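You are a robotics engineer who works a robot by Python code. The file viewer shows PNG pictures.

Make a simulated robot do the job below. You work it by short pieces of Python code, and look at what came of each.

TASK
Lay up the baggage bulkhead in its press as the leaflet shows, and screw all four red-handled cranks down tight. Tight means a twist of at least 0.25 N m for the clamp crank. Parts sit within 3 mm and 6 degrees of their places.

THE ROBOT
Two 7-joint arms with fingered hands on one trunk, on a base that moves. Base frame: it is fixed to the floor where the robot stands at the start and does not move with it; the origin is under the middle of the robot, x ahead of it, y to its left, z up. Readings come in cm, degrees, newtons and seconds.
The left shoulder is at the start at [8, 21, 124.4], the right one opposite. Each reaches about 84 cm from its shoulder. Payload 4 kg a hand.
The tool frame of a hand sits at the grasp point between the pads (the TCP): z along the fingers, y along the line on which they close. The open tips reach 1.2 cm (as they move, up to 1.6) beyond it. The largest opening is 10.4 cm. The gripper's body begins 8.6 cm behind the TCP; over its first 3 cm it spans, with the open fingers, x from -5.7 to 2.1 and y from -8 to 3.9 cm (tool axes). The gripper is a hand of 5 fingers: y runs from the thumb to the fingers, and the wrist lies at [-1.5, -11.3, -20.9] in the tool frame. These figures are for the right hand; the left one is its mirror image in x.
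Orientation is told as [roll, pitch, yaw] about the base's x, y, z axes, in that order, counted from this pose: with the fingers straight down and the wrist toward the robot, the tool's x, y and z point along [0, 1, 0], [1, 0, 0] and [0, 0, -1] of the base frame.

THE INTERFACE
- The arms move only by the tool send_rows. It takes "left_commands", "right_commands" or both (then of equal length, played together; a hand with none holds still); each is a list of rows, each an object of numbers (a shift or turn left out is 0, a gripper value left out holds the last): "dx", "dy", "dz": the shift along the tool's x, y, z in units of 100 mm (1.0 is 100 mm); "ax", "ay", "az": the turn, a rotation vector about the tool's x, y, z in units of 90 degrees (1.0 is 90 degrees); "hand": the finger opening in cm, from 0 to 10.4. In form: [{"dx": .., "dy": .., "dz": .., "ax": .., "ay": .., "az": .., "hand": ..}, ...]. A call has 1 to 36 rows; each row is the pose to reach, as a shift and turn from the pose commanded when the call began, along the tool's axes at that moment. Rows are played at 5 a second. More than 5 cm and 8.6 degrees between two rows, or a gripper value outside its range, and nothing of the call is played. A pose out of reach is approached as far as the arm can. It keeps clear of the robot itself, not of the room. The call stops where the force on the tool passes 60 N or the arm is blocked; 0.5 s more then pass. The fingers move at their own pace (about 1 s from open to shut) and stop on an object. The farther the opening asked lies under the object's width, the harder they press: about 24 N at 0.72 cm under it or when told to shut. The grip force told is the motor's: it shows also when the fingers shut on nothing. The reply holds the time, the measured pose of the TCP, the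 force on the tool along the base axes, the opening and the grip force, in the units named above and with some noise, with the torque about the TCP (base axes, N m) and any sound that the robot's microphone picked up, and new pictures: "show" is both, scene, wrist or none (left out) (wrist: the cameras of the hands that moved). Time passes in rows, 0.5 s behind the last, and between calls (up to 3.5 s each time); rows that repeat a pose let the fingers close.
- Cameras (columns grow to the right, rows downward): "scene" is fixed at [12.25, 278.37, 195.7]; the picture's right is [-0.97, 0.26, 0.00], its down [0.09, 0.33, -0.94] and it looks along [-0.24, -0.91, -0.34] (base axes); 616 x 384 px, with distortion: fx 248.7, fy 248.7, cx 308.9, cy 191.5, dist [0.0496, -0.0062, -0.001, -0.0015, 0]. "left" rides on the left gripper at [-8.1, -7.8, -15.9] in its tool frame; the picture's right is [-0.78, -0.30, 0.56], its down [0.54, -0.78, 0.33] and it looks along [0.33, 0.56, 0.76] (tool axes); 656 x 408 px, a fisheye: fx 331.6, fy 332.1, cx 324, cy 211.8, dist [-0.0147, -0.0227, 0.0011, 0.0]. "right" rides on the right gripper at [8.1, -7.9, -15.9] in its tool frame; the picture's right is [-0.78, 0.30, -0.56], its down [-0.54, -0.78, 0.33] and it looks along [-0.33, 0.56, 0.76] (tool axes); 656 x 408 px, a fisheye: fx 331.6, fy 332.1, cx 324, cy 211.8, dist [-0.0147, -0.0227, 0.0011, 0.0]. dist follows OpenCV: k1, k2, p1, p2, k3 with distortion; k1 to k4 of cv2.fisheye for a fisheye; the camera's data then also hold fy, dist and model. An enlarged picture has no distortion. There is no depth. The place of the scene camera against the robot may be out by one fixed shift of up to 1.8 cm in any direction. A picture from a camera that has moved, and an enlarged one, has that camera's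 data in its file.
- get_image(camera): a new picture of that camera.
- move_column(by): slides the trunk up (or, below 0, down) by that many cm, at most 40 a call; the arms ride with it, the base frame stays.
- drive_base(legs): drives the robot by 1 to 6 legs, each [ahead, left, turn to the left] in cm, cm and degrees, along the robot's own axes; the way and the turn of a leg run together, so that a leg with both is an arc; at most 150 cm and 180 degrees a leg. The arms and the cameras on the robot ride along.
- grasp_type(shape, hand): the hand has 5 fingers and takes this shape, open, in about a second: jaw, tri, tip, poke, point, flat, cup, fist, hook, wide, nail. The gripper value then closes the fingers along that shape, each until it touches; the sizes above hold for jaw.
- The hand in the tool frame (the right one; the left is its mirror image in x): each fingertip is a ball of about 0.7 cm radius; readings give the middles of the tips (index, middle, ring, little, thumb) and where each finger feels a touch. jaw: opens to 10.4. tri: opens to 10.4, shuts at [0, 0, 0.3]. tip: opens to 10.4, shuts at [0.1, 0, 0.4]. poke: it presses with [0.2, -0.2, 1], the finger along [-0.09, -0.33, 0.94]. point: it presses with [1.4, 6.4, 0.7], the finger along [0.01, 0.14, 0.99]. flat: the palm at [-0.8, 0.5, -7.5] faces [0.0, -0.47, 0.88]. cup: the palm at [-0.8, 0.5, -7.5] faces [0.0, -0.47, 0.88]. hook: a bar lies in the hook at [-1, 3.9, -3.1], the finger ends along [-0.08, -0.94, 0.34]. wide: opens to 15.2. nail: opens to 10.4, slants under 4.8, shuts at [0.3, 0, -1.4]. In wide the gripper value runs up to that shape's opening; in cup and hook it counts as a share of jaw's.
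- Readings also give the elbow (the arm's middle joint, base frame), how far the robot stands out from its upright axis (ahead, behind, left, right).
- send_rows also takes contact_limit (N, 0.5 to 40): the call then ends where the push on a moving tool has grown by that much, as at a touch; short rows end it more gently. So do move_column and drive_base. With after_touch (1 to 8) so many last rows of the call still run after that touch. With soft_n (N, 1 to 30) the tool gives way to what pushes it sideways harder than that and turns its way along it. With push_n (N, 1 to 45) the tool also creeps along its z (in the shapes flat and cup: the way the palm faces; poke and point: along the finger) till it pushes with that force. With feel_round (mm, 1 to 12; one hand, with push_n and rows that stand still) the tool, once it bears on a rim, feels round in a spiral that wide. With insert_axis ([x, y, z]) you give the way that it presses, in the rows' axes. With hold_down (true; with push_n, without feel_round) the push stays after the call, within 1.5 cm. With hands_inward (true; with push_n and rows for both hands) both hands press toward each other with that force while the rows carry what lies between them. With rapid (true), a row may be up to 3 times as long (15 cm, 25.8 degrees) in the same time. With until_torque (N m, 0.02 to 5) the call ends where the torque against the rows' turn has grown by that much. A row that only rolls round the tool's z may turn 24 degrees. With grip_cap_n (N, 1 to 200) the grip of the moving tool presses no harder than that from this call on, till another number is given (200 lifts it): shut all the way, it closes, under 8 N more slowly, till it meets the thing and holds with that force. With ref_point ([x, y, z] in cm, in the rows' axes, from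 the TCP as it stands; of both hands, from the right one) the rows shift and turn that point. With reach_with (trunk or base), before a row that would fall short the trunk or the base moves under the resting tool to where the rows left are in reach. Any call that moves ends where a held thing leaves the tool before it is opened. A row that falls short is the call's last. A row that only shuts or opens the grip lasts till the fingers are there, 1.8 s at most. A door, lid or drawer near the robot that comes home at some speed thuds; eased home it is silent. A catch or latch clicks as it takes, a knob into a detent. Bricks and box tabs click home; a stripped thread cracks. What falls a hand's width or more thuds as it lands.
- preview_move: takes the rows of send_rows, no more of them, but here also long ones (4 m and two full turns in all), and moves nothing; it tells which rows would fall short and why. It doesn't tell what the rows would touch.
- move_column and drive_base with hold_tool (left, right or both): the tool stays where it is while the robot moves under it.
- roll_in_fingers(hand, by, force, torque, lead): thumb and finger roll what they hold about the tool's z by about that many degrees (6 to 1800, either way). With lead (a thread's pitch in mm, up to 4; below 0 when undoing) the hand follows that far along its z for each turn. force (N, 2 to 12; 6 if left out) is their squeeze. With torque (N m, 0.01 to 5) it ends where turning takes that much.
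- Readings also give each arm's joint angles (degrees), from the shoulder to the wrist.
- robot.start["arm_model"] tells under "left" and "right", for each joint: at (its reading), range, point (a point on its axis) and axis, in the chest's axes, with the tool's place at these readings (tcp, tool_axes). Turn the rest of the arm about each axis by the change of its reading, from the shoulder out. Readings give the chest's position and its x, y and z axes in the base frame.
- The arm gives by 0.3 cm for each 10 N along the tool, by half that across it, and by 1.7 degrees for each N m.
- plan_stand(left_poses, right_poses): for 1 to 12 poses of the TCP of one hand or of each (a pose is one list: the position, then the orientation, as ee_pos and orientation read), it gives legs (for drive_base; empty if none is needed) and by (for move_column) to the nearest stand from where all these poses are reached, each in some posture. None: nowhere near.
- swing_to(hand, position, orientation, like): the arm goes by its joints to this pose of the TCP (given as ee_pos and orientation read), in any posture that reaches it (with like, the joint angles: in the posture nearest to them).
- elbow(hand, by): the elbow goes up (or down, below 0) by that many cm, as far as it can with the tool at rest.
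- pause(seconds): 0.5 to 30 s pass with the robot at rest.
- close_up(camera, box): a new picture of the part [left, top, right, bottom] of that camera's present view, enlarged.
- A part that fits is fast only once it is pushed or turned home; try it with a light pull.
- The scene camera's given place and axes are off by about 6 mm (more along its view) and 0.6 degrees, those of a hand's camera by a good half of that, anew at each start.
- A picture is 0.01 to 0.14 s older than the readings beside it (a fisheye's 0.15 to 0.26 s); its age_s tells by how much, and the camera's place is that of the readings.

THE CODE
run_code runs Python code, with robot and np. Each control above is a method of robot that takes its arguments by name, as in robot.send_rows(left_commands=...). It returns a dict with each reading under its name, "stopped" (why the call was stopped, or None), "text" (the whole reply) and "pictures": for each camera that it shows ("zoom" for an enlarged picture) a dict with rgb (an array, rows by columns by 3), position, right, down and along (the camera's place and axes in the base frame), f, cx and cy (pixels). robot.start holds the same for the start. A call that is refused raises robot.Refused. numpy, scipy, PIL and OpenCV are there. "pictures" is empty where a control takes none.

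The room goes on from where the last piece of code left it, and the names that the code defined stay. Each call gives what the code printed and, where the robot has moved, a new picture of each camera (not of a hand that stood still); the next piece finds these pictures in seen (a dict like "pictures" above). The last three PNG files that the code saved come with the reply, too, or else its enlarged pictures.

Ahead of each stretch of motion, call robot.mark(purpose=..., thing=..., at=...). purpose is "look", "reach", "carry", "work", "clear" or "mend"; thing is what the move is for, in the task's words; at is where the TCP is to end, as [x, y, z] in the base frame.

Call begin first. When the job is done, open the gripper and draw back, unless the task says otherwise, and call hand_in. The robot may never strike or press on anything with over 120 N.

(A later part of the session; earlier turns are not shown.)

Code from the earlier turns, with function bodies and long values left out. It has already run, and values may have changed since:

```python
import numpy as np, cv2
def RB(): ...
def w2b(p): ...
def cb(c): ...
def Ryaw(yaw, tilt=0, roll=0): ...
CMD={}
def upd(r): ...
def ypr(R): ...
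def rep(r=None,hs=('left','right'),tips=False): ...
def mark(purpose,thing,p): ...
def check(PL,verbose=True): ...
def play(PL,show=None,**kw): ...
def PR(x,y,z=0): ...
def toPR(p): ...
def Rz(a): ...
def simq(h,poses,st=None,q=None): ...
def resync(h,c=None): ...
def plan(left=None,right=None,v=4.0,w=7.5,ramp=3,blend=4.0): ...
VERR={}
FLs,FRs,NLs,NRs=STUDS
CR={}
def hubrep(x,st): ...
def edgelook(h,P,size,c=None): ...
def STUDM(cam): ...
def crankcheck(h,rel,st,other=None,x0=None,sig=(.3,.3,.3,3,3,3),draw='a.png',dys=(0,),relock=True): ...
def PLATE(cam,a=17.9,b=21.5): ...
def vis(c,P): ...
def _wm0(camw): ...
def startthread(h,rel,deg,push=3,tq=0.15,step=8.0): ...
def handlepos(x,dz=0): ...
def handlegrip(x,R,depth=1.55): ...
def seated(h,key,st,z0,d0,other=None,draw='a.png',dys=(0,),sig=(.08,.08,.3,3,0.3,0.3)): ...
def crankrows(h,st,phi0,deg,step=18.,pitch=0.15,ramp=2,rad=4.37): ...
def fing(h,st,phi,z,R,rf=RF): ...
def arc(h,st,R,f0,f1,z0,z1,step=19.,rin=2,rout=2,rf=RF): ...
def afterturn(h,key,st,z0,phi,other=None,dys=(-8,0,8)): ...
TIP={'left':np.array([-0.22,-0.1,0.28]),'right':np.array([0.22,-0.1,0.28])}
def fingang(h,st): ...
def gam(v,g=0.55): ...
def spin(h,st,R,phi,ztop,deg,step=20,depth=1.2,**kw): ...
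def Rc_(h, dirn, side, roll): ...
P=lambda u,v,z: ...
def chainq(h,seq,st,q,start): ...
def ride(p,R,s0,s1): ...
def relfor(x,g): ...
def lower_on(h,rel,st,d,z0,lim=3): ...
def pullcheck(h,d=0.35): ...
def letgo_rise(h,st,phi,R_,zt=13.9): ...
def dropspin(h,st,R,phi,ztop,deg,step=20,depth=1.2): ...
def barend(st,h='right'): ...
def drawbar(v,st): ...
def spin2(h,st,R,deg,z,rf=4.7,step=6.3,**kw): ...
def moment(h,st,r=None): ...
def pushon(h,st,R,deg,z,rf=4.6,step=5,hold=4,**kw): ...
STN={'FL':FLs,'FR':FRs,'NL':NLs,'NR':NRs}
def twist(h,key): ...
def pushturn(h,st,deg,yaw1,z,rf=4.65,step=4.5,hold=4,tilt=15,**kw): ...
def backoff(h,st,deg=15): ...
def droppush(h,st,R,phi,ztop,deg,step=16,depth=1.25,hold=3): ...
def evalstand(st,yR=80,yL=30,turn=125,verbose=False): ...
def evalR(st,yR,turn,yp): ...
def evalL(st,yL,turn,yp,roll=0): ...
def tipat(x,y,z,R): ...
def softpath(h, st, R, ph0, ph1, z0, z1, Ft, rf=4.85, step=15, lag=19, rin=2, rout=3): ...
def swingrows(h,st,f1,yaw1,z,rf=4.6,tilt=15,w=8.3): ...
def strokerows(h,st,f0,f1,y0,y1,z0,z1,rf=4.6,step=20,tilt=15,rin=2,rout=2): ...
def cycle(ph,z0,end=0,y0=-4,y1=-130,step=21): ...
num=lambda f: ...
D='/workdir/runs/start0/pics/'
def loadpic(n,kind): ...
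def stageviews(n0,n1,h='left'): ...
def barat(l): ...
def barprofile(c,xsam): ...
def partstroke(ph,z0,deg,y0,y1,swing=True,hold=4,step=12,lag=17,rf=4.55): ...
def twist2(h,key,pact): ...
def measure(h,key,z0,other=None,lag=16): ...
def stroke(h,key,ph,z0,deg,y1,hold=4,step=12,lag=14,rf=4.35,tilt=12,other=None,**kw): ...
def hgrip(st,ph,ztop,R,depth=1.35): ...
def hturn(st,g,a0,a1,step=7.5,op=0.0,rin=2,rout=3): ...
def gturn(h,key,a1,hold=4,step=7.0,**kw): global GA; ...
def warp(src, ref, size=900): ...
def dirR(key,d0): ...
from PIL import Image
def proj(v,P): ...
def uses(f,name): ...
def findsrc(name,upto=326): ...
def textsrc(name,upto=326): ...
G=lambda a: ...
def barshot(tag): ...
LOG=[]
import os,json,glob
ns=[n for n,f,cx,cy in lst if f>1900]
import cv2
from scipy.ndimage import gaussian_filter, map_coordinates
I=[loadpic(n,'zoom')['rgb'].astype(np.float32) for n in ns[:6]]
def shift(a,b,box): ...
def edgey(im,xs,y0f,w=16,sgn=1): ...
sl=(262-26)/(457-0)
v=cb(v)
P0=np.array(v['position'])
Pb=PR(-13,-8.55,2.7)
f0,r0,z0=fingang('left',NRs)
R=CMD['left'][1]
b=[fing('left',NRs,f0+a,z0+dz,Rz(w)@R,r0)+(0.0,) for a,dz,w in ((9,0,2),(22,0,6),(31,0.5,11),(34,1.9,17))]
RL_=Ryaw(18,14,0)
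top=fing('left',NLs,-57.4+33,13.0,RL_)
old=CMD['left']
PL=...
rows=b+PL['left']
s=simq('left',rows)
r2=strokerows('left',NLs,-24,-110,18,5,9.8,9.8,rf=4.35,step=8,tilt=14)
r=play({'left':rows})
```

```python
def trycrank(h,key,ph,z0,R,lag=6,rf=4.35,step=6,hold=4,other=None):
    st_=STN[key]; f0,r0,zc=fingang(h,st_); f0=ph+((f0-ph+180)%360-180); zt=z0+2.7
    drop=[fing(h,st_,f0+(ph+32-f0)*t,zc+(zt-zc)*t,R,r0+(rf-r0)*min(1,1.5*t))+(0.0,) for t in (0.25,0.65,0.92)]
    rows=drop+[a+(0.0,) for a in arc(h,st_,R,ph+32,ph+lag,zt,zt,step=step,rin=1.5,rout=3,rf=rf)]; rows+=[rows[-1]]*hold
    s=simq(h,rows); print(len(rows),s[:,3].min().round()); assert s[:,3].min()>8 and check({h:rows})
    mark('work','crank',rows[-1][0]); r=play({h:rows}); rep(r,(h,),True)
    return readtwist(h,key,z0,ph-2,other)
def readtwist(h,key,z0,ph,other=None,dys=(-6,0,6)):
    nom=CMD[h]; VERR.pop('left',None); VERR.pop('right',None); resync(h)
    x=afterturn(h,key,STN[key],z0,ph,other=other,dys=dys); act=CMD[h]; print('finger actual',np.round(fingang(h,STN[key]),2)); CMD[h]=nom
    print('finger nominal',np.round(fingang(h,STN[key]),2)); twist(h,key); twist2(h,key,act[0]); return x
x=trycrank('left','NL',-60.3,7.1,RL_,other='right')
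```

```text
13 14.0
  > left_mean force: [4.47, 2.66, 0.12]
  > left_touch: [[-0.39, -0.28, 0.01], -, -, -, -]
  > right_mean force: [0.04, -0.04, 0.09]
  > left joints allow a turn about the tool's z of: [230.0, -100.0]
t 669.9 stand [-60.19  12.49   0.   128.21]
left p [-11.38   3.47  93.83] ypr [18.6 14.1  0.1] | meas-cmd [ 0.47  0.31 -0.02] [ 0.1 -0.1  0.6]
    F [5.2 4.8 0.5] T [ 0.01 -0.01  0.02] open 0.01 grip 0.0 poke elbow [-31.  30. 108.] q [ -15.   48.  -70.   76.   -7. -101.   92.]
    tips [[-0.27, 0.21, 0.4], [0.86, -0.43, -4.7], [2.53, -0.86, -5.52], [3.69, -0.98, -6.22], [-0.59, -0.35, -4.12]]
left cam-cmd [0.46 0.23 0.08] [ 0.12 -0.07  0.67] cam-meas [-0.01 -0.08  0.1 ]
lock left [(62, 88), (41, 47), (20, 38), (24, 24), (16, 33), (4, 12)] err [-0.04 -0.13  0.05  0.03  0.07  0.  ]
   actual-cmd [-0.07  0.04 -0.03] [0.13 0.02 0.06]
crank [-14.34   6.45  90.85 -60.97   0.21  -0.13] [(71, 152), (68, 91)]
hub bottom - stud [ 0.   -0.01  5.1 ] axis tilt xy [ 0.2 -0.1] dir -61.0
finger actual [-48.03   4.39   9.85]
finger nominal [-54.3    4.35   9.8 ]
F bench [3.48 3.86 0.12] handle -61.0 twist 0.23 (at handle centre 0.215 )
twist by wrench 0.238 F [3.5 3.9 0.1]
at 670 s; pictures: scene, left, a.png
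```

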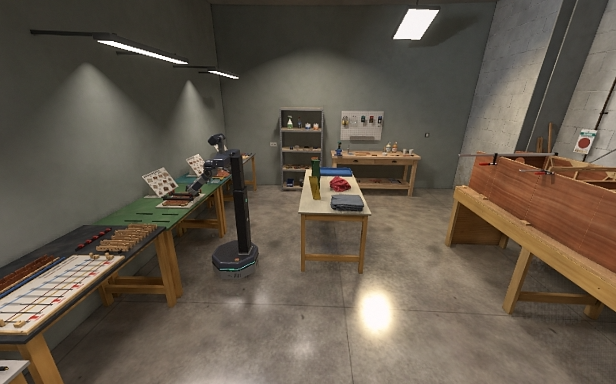

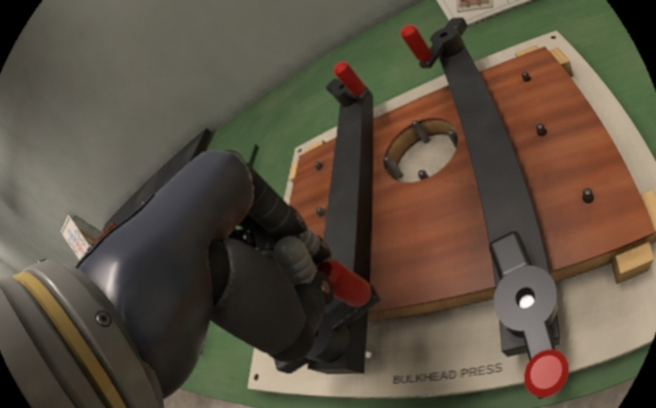

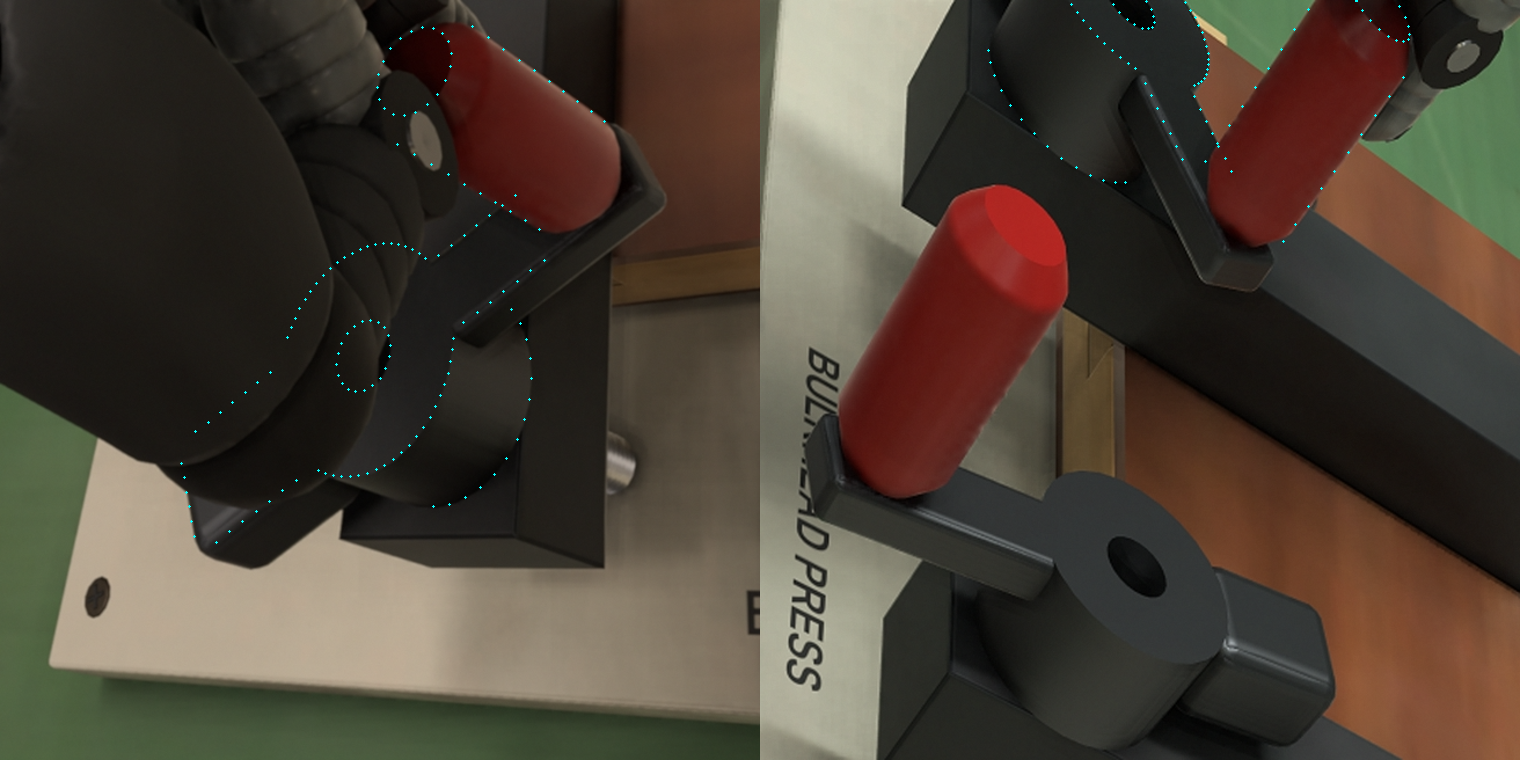

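```python
def nudge(h,key,deg,z0,ph,co=1.0,step=3.5,hold=5,other=None,dys=(-8,-3,2)):
    p,R=CMD[h]; t=p+R@TIP[h]; c=PR(*STN[key],0); c[2]=t[2]; n=1
    def prof(N):
        k=np.arange(N)+1.; return np.minimum(1,np.minimum(k/1.5,(N+1-k)/2))
    while prof(n).sum()*step<deg: n+=1
    A=np.cumsum(prof(n)); A*=deg/A[-1]
    rows=[(c+Rz(-a)@(t-c)-Rz(-a*co)@R@TIP[h]-[0,0,0.15*a/360],Rz(-a*co)@R,0.0) for a in A]; rows+=[rows[-1]]*hold
    s=simq(h,rows); print(len(rows),s[:,3].min().round()); assert s[:,3].min()>8 and check({h:rows})
    mark('work','crank',rows[-1][0]); r=play({h:rows}); rep(r,(h,),True)
    return readtwist(h,key,z0,ph,other,dys)
x=nudge('left','NL',11,7.1,-61,co=0.3,other='right')
```

```text
9 15.0
  > left_mean force: [8.53, 0.87, 0.18]
  > left_touch: [[-0.38, -0.33, -0.38], -, -, -, -]
  > right_mean force: [-0.2, 0.2, -0.02]
  > left joints allow a turn about the tool's z of: [240.0, -110.0]
t 671.7 stand [-60.19  12.49   0.   128.12]
left p [-12.03   2.95  93.99] ypr [15.6 14.3 -0.1] | meas-cmd [0.53 0.22 0.14] [-0.  -0.3  0.9]
    F [ 8.3  3.7 -0.2] T [-0.03  0.07  0.02] open 0.01 grip 0.0 poke elbow [-31.  30. 108.] q [ -13.   48.  -72.   78.   -7. -100.   92.]
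    tips [[-0.19, -0.11, 0.26], [0.86, -0.43, -4.7], [2.53, -0.86, -5.52], [3.69, -0.98, -6.22], [-0.59, -0.35, -4.12]]
left cam-cmd [0.39 0.19 0.06] [ 0.06 -0.37  0.91] cam-meas [-0.13 -0.02 -0.08]
lock left [(55, 90), (43, 45), (43, 50), (16, 39), (19, 19), (4, 12)] err [ 0.11 -0.06  0.04 -0.01 -0.05  0.09]
   actual-cmd [ 0.12  0.05 -0.  ] [ 0.08 -0.08 -0.06]
crank [-14.27   6.52  90.82 -70.25   0.16   0.16] [(34, 152), (70, 89)]
hub bottom - stud [0.08 0.06 5.06] axis tilt xy [-0.1 -0.2] dir -70.3
finger actual [-57.72   4.39   9.86]
finger nominal [-65.3    4.35   9.8 ]
F bench [7.89 3.35 0.18] handle -70.3 twist 0.378 (at handle centre 0.374 )
twist by wrench 0.373 F [7.9 3.4 0.2]
at 672 s; pictures: scene, left, a.png
```

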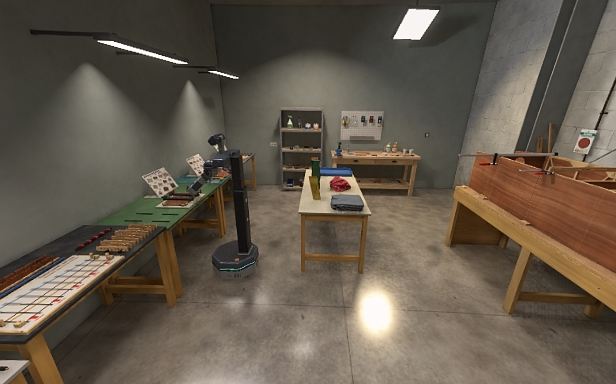

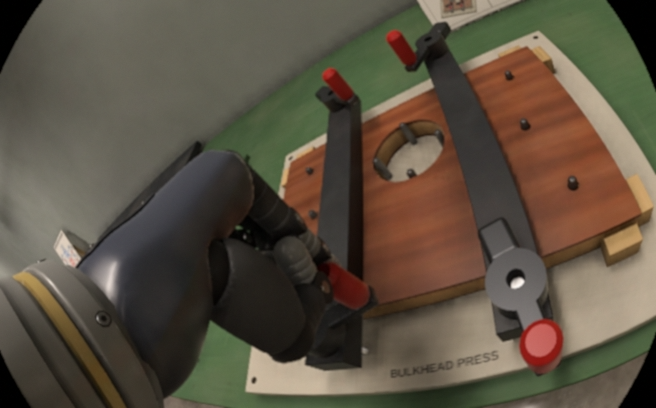

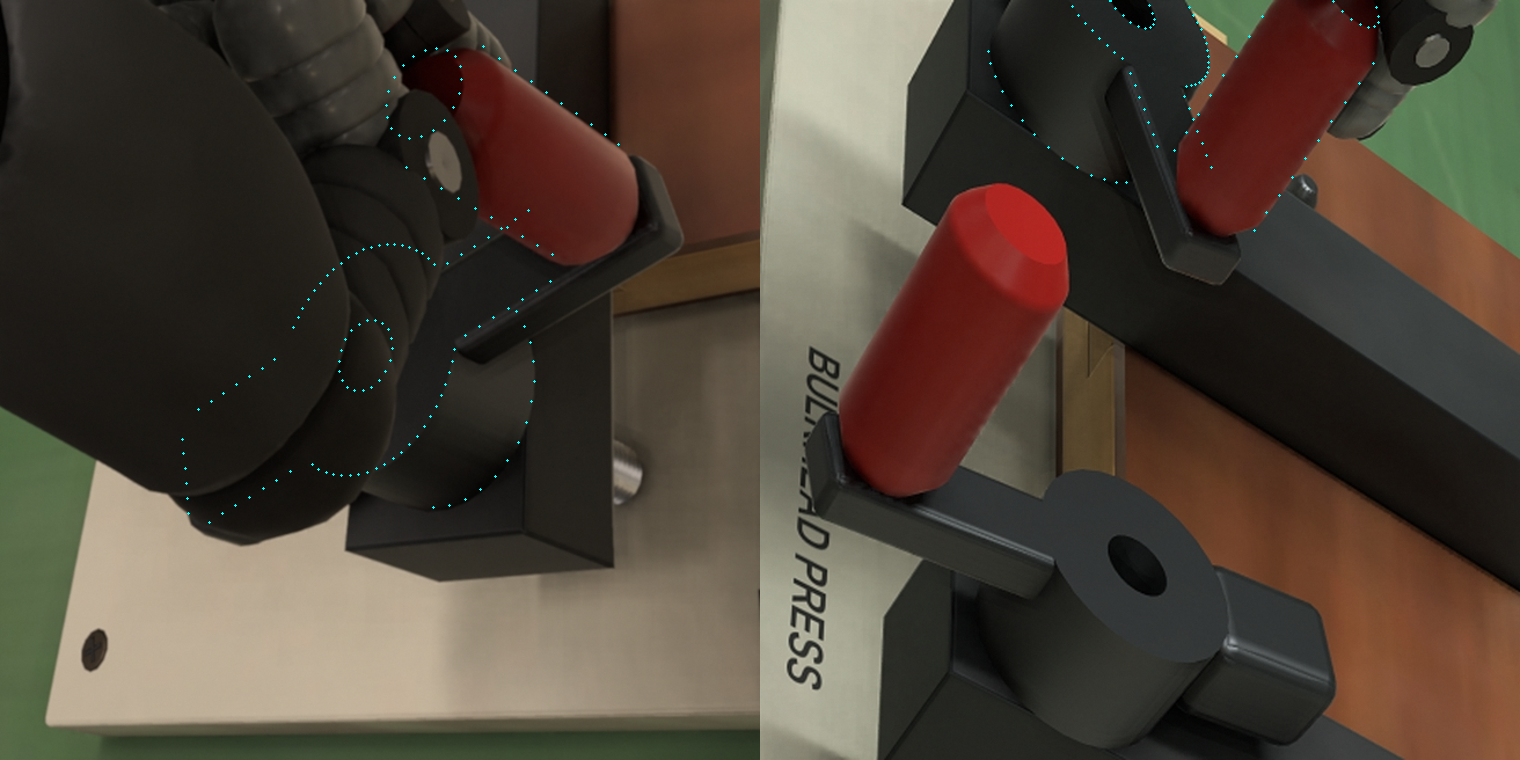

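```python
TWL={1415:0.375}
x=nudge('left','NL',44,7.09,-108,co=0.9,step=6,other='right',dys=(-6,0,6))
```

```text
14 18.0
  > left_mean force: [10.07, -7.69, 0.23]
  > left_touch: [[-0.2, 0.08, 0.23], -, -, -, -]
  > right_mean force: [-0.05, 0.15, 0.07]
  > left joints allow a turn about the tool's z of: [60.0, -80.0]
t 675.1 stand [-60.19  12.49   0.   128.19]
left p [-15.21   2.5   93.88] ypr [-24.4  14.4   0.1] | meas-cmd [ 0.46 -0.05  0.05] [-0.1 -0.4  0.5]
    F [ 7.7 -3.6  0.2] T [ 0.03 -0.06  0.04] open 0.01 grip 0.1 poke elbow [-32.  41. 107.] q [ 14.  45. -91.  99.  -0. -70.  65.]
    tips [[-0.22, 0.24, 0.32], [0.86, -0.43, -4.7], [2.53, -0.86, -5.52], [3.69, -0.98, -6.22], [-0.59, -0.35, -4.12]]
left cam-cmd [ 0.46 -0.08 -0.07] [-0.15 -0.42  0.49] cam-meas [-0.   -0.04 -0.12]
lock left [(63, 97), (29, 65), (44, 54), (11, 11), (11, 11), (13, 17)] err [-0.33 -0.01 -0.1  -0.11 -0.33  0.12]
   actual-cmd [ 0.21 -0.1   0.11] [0.07 0.21 0.27]
crank [ -14.35    6.44   90.87 -113.08    0.5    -0.14] [(54, 152), (17, 68)]
hub bottom - stud [ 0.01 -0.01  5.11] axis tilt xy [-0.1 -0.5] dir -113.1
finger actual [-100.13    4.36    9.82]
finger nominal [-109.3     4.35    9.78]
F bench [11.89 -4.37  0.23] handle -113.1 twist 0.559 (at handle centre 0.553 )
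twist by wrench 0.556 F [11.9 -4.4  0.2]
at 675 s; pictures: scene, left, a.png
```

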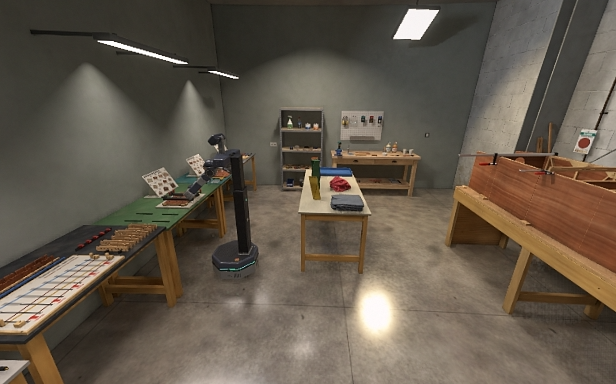

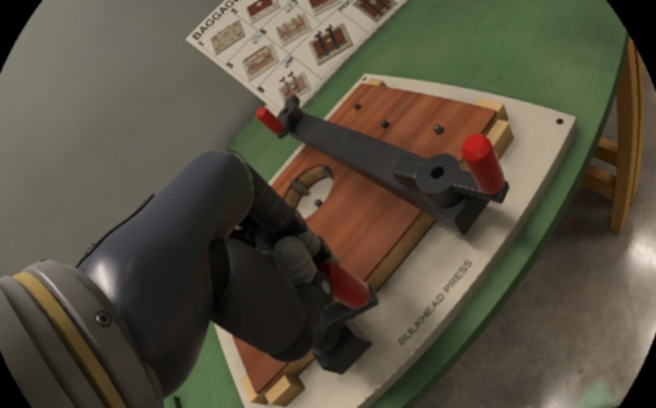

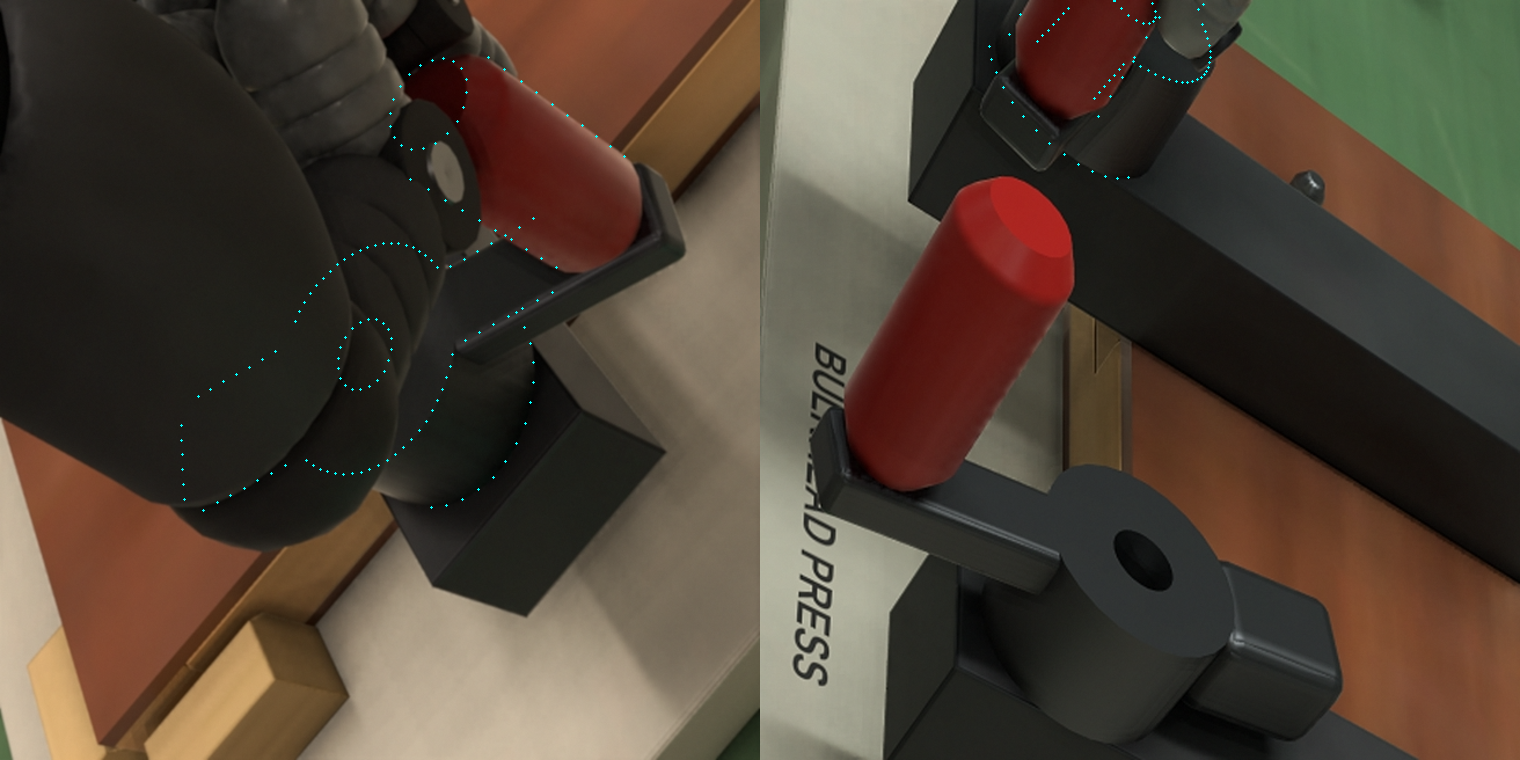

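```python
for i in range(2):
    r=upd(robot.pause(seconds=0.8)); print(r['time'],np.round(RB().T@np.array(r['left_mean force']),2),np.round(RB().T@np.array(r['left_force']),1),r['left_fingertips'][0],r['left_touch'][0] if 'left_touch' in r else None); twist('left','NL')
x=readtwist('left','NL',7.09,-114,None,(-4,0,4))
for e in LOG[-8:]: print(e['time'],e.get('left_mean force'),e['left_force'])
```

```text
675.9 [ 8.06 -3.56  0.1 ] [ 8.9 -6.5  0.3] [-0.22, 0.24, 0.32] [-0.24, 0.02, 0.1]
F bench [ 8.06 -3.56  0.1 ] handle -113.1 twist 0.384 (at handle centre 0.385 )
676.7 [ 9.29 -4.83 -0.19] [11.4 -6.3 -0.8] [-0.22, 0.1, 0.18] [-0.3, -0.09, -0.3]
F bench [ 9.29 -4.83 -0.19] handle -113.1 twist 0.449 (at handle centre 0.456 )
left cam-cmd [ 0.69 -0.14  0.05] [-0.17 -0.51  0.54] cam-meas [ 0.04 -0.22  0.12]
lock left [(61, 97), (36, 64), (37, 50), (12, 17), (11, 11), (11, 11)] err [ 0.05  0.07 -0.04 -0.    0.08 -0.03]
   actual-cmd [-0.06  0.03 -0.03] [-0.08  0.02 -0.04]
crank [ -14.64    6.38   91.18 -114.08    0.04    0.28] [(49, 152)]
hub bottom - stud [-0.28 -0.09  5.43] axis tilt xy [-0.3  0.1] dir -114.1
finger actual [-100.76    4.29    9.79]
finger nominal [-109.3     4.35    9.78]
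F bench [ 9.29 -4.83 -0.19] handle -114.1 twist 0.451 (at handle centre 0.457 )
twist by wrench 0.457 F [ 9.3 -4.8 -0.2]
661.3 [0.53, -13.13, 0.15] [0.7, -12.5, 0.1]
662.9 [0.04, -13.63, 0.18] [-0.3, -13.6, 0.8]
666.8 None [0.7, 0.4, 0.3]
669.9 [4.47, 2.66, 0.12] [6.4, 3.0, 0.5]
671.7 [8.53, 0.87, 0.18] [9.0, 1.1, -0.2]
675.1 [10.07, -7.69, 0.23] [6.3, -5.7, 0.2]
675.9 [6.65, -5.78, 0.1] [6.6, -8.8, 0.3]
676.7 [7.45, -7.36, -0.19] [9.0, -9.4, -0.8]
at 677 s; pictures: scene, a.png
```

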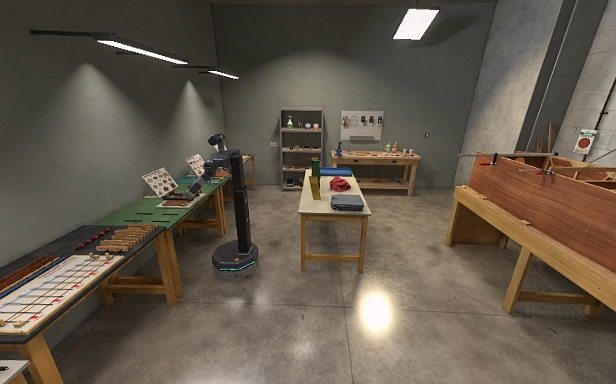

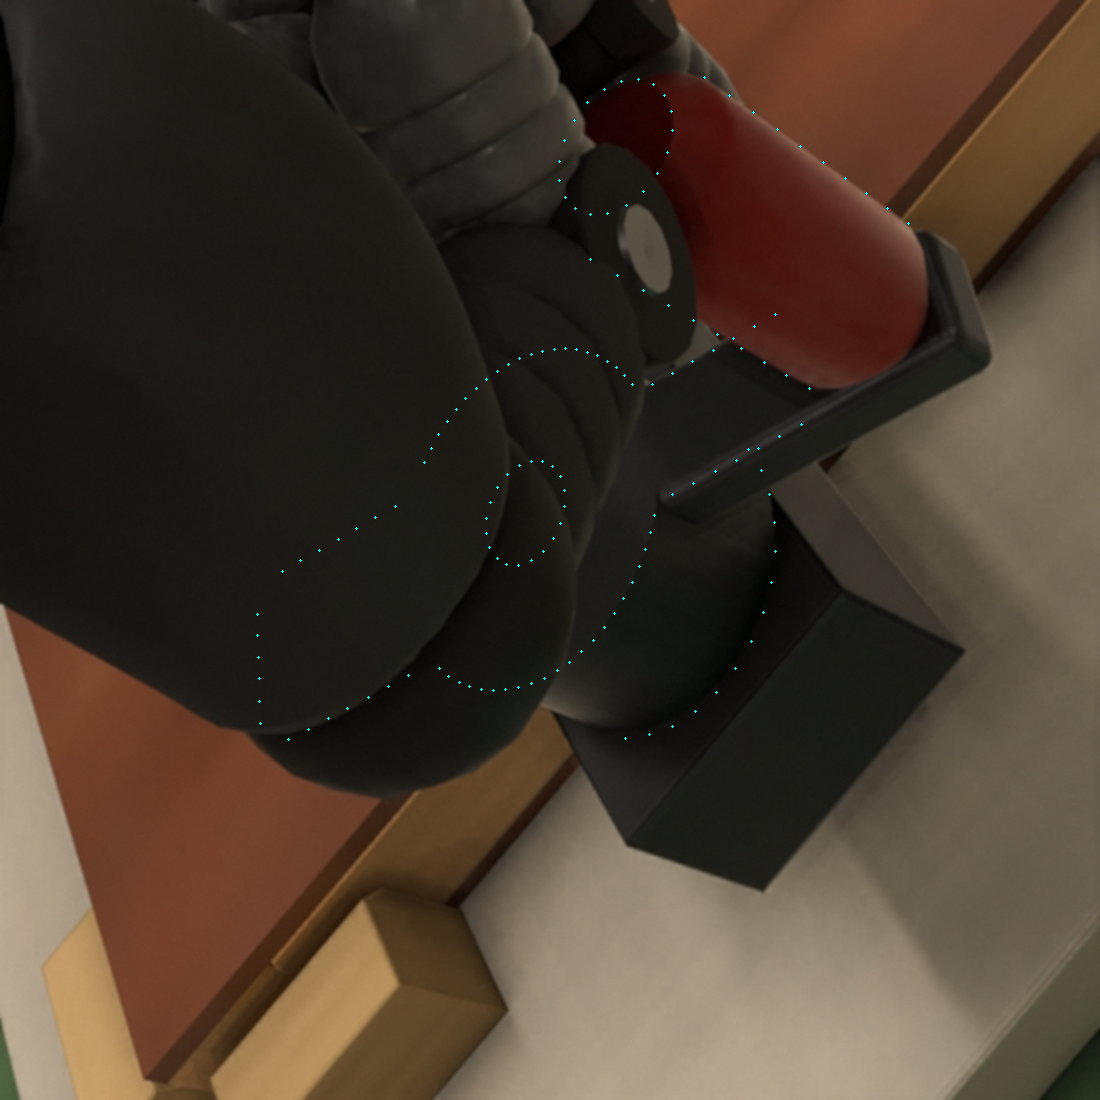

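```python
CR['NL']=np.r_[PR(*NLs,7.08),-113.5,0,0]; TWL[1458]=0.56
for n in range(2909,3006):
    for kind in ('left','right','zoom'):
        f=D+f'{n}_{kind}.json'
        if os.path.exists(f):
            d=json.load(open(f)); print(n,kind[0],round(d['f']),toPR(w2b(np.array(d['position']))).round(0).astype(int).tolist(),end=' | ')
W=Image.new('RGB',(1968,1224))
for i,n in enumerate((2938,2951,2964,2977,2992)):
    W.paste(Image.fromarray(G(np.array(Image.open(D+f'{n}_left.png').convert('RGB')))),(656*(i%3),408*(i//3)))
for i,n in enumerate((2938,2951,2964,2977)):
    W.paste(Image.fromarray(G(np.array(Image.open(D+f'{n}_right.png').convert('RGB')))),(656*((i+5)%3),408*((i+5)//3)))
W.save('a.png')
```

```text
2909 l 332 [18, 6, 24] | 2909 r 332 [-7, -38, 27] | 2912 l 332 [-3, 13, 27] | 2913 l 332 [-3, 13, 27] | 2914 l 332 [-3, 13, 27] | 2915 z 1241 [-3, 13, 27] | 2916 z 1206 [-3, 13, 27] | 2917 z 338 [-3, 13, 27] | 2918 z 1615 [-3, 13, 27] | 2919 z 858 [-3, 13, 27] | 2920 z 1197 [-3, 13, 27] | 2921 l 332 [-3, 13, 27] | 2922 z 1584 [-3, 13, 27] | 2923 r 332 [-6, -37, 27] | 2924 r 332 [-6, -37, 27] | 2925 z 364 [-6, -37, 27] | 2926 z 1734 [-6, -37, 27] | 2927 z 611 [-6, -37, 27] | 2928 z 1334 [-6, -37, 27] | 2929 z 994 [-6, -37, 27] | 2930 z 1284 [-6, -37, 27] | 2931 r 332 [-6, -37, 27] | 2932 z 2025 [-6, -37, 27] | 2933 l 332 [-3, 13, 27] | 2934 z 1828 [-3, 13, 27] | 2935 r 332 [-6, -37, 27] | 2936 r 332 [-6, -37, 27] | 2937 z 1619 [-6, -37, 27] | 2938 l 332 [-3, 13, 27] | 2938 r 332 [-6, -37, 27] | 2941 l 332 [5, 9, 23] | 2942 l 332 [5, 9, 23] | 2943 z 969 [5, 9, 23] | 2944 z 654 [5, 9, 23] | 2945 z 330 [5, 9, 23] | 2946 z 340 [5, 9, 23] | 2947 z 1635 [5, 9, 23] | 2948 z 962 [5, 9, 23] | 2949 l 332 [5, 9, 23] | 2950 z 976 [5, 9, 23] | 2951 l 332 [5, 9, 23] | 2951 r 332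 [-6, -37, 27] | 2954 l 332 [3, 11, 23] | 2955 l 332 [3, 11, 23] | 2956 z 367 [3, 11, 23] | 2957 z 1642 [3, 11, 23] | 2958 z 386 [3, 11, 23] | 2959 z 1292 [3, 11, 23] | 2960 z 1183 [3, 11, 23] | 2961 z 1142 [3, 11, 23] | 2962 l 332 [3, 11, 23] | 2963 z 1068 [3, 11, 23] | 2964 l 332 [3, 11, 23] | 2964 r 332 [-6, -38, 27] | 2967 l 332 [3, 14, 24] | 2968 l 332 [3, 14, 24] | 2969 z 645 [3, 14, 24] | 2970 z 1700 [3, 14, 24] | 2971 z 1520 [3, 14, 24] | 2972 z 1237 [3, 14, 24] | 2973 z 1426 [3, 14, 24] | 2974 z 346 [3, 14, 24] | 2975 l 332 [3, 14, 24] | 2976 z 1124 [3, 14, 24] | 2977 l 332 [3, 14, 24] | 2977 r 332 [-6, -38, 27] | 2978 r 332 [-6, -38, 27] | 2979 r 332 [-6, -38, 27] | 2980 z 366 [-6, -38, 27] | 2981 z 1740 [-6, -38, 27] | 2982 z 617 [-6, -38, 27] | 2983 z 1331 [-6, -38, 27] | 2984 z 994 [-6, -38, 27] | 2985 z 1291 [-6, -38, 27] | 2986 r 332 [-6, -38, 27] | 2987 z 1875 [-6, -38, 27] | 2988 z 1868 [-6, -38, 27] | 2989 l 332 [3, 14, 24] | 2992 l 332 [2, 12, 29] | 2992 r 332 [-6, -38, 27] | 2993 l 332 [2, 12, 29] | 2994 l 332 [2, 12, 29] | 2995 z 1642 [2, 12, 29] | 2996 z 342 [2, 12, 29] | 2997 z 1253 [2, 12, 29] | 2998 z 386 [2, 12, 29] | 2999 z 1076 [2, 12, 29] | 3000 z 1108 [2, 12, 29] | 3001 l 332 [2, 12, 29] | 3002 z 1236 [2, 12, 29] | 3003 l 332 [2, 12, 29] | 3004 z 1904 [2, 12, 29] |
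at 677 s; pictures: a.png
```

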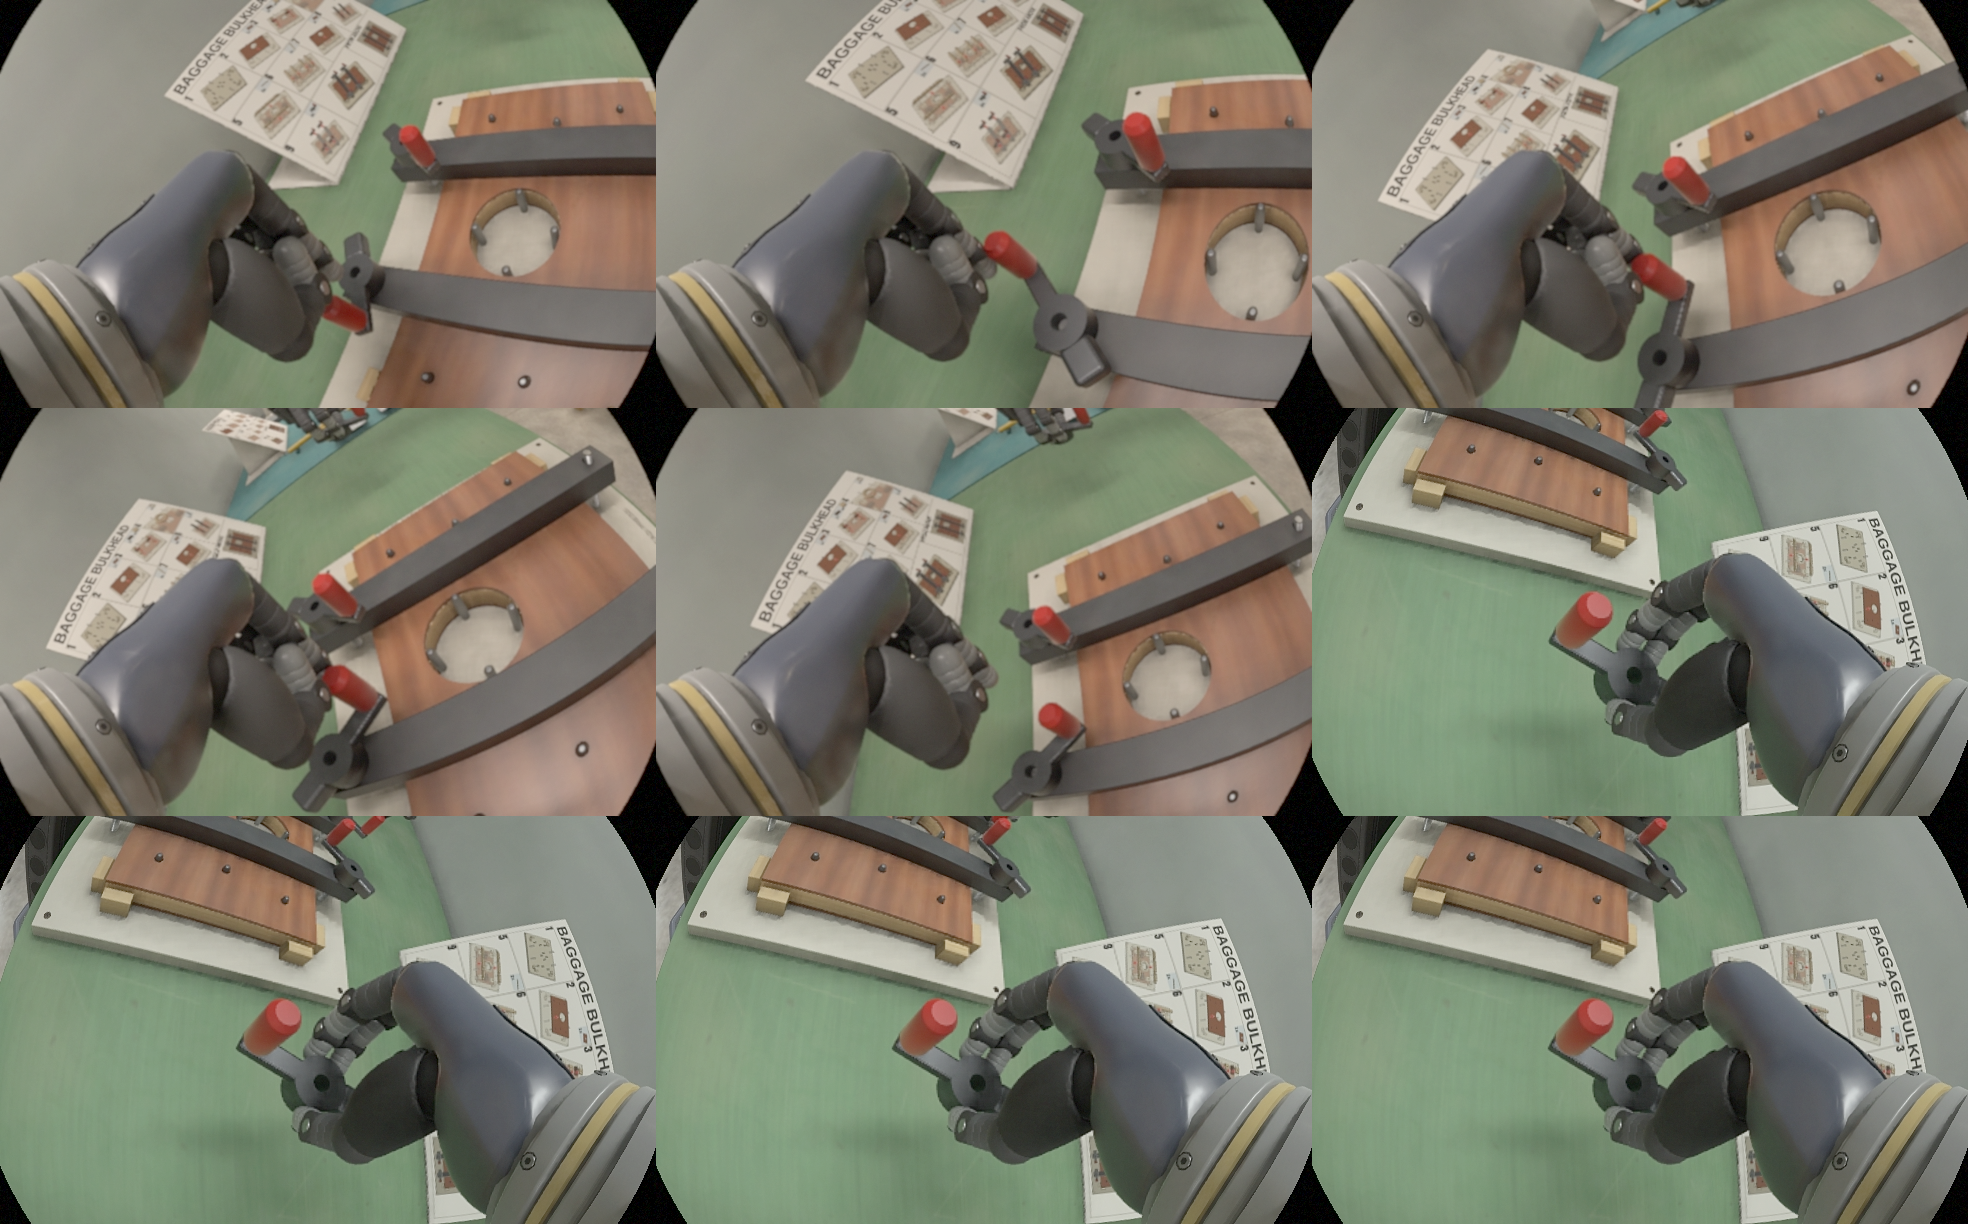

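```python
seq=(2938,2951,2964,2977)
W=Image.new('RGB',(1600,1280))
for i,n in enumerate(seq):
    W.paste(Image.open(D+f'{n}_right.png').convert('RGB').crop((190,0,350,32)).resize((1600,320),Image.BICUBIC).point(lambda v:255*(v/255)**0.6),(0,320*i))
W.save('a.png')
c=cb(loadpic(2938,'right'))
for x_ in (-4,-2,0,2,4,6,8,10,11.5): print(x_,proj(c,PR(x_,5.1,2.7)).round(1),(proj(c,PR(x_,5.1,3.7))-proj(c,PR(x_,5.1,2.7))).round(1),proj(c,PR(x_,-5.1,5.1)).round(1))
```

```text
-4 [218.7 -27.4] [ 3.1 -5.3] [210.6  -3.5]
-2 [231.5 -22.7] [ 3.3 -5.2] [226.6   2.2]
0 [244.2 -17.8] [ 3.4 -5. ] [242.3   8.2]
2 [256.7 -12.7] [ 3.5 -4.9] [257.8  14.4]
4 [268.9  -7.5] [ 3.6 -4.8] [272.9  20.8]
6 [281.   -2.1] [ 3.7 -4.6] [287.6  27.3]
8 [292.7   3.4] [ 3.8 -4.5] [301.7  33.8]
10 [304.1   9. ] [ 3.9 -4.4] [315.4  40.4]
11.5 [312.5  13.2] [ 3.9 -4.2] [325.2  45.3]
at 677 s; pictures: a.png
```

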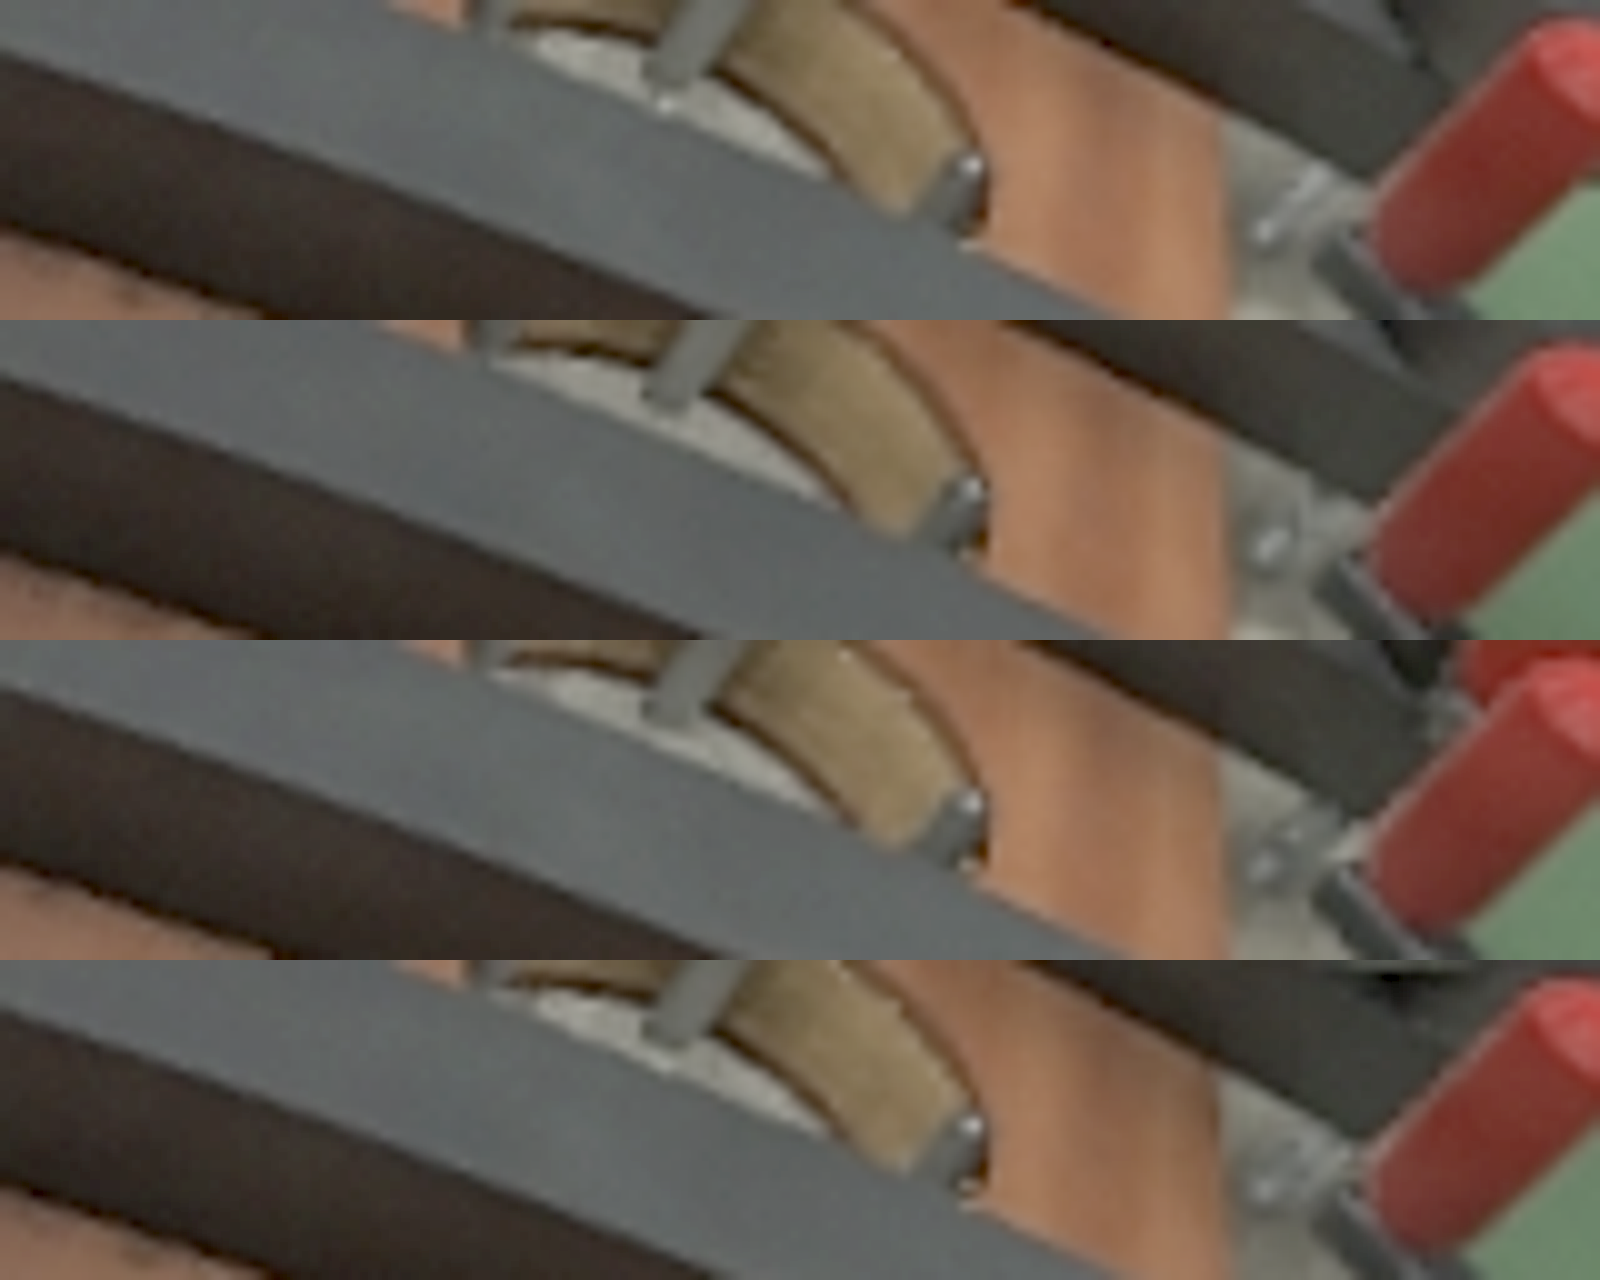

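```python
def unproj_plane_y(c,uv,y0):
    # solve for (x,z) on the plane y=y0 (press frame)
    from scipy.optimize import least_squares
    s=least_squares(lambda p:proj(c,PR(p[0],y0,p[1]))-uv,[10,2.7]); return s.x
def edgepts(n):
    c=cb(loadpic(n,'right')); g=(c['rgb'].astype(float)/255)**2.2; g=g[...,0]*0.6+g[...,1]*0.4; out=[]
    for u in range(297,325):
        v0=(u-290.5)*0.51; j=int(round(v0)); 
        if j-3<0: continue
        col=g[j-3:j+5,u]; lo=col[0]; hi=col[-1]
        if hi-lo<0.05: continue
        e=j-3-0.5+np.sum(1-np.clip((col-lo)/(hi-lo),0,1)); out.append((u,e))
    return c,np.array(out)
for name,seq in (('before',(2923,2924,2931,2935,2936,2938)),('-39',(2951,)),('-107',(2964,)),('-140',(2977,2978,2979,2986)),('released',(2992,))):
    res=[]
    for n in seq:
        c,e=edgepts(n); xz=np.array([unproj_plane_y(c,p,5.1) for p in e]); k=(np.abs(xz[:,0]-11.9)>0.35)
        a=np.polyfit(xz[k,0]-11.5,xz[k,1],1); res.append((round(-a[0]*25.75,2),round(a[1],2)))
    print(name,res,xz[:,0].min().round(1),xz[:,0].max().round(1))
W=Image.new('RGB',(1968,1312))
for i,n in enumerate((2922,2950,2963,2976,3002,2934)): W.paste(Image.fromarray(G(loadpic(n,'zoom')['rgb'])).resize((656,656)),(656*(i%3),656*(i//3)))
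W.save('a.png')
```

```text
before [(np.float64(0.29), np.float64(2.97)), (np.float64(0.32), np.float64(2.98)), (np.float64(0.24), np.float64(2.97)), (np.float64(0.27), np.float64(2.98)), (np.float64(0.3), np.float64(2.98)), (np.float64(0.25), np.float64(2.98))] 8.6 13.4
-39 [(np.float64(0.64), np.float64(2.93))] 8.5 13.4
-107 [(np.float64(1.72), np.float64(2.88))] 8.6 13.7
-140 [(np.float64(0.61), np.float64(2.93)), (np.float64(0.65), np.float64(2.93)), (np.float64(0.59), np.float64(2.93)), (np.float64(0.55), np.float64(2.94))] 8.6 13.4
released [(np.float64(1.45), np.float64(2.89))] 8.5 13.4
at 677 s; pictures: a.png
```

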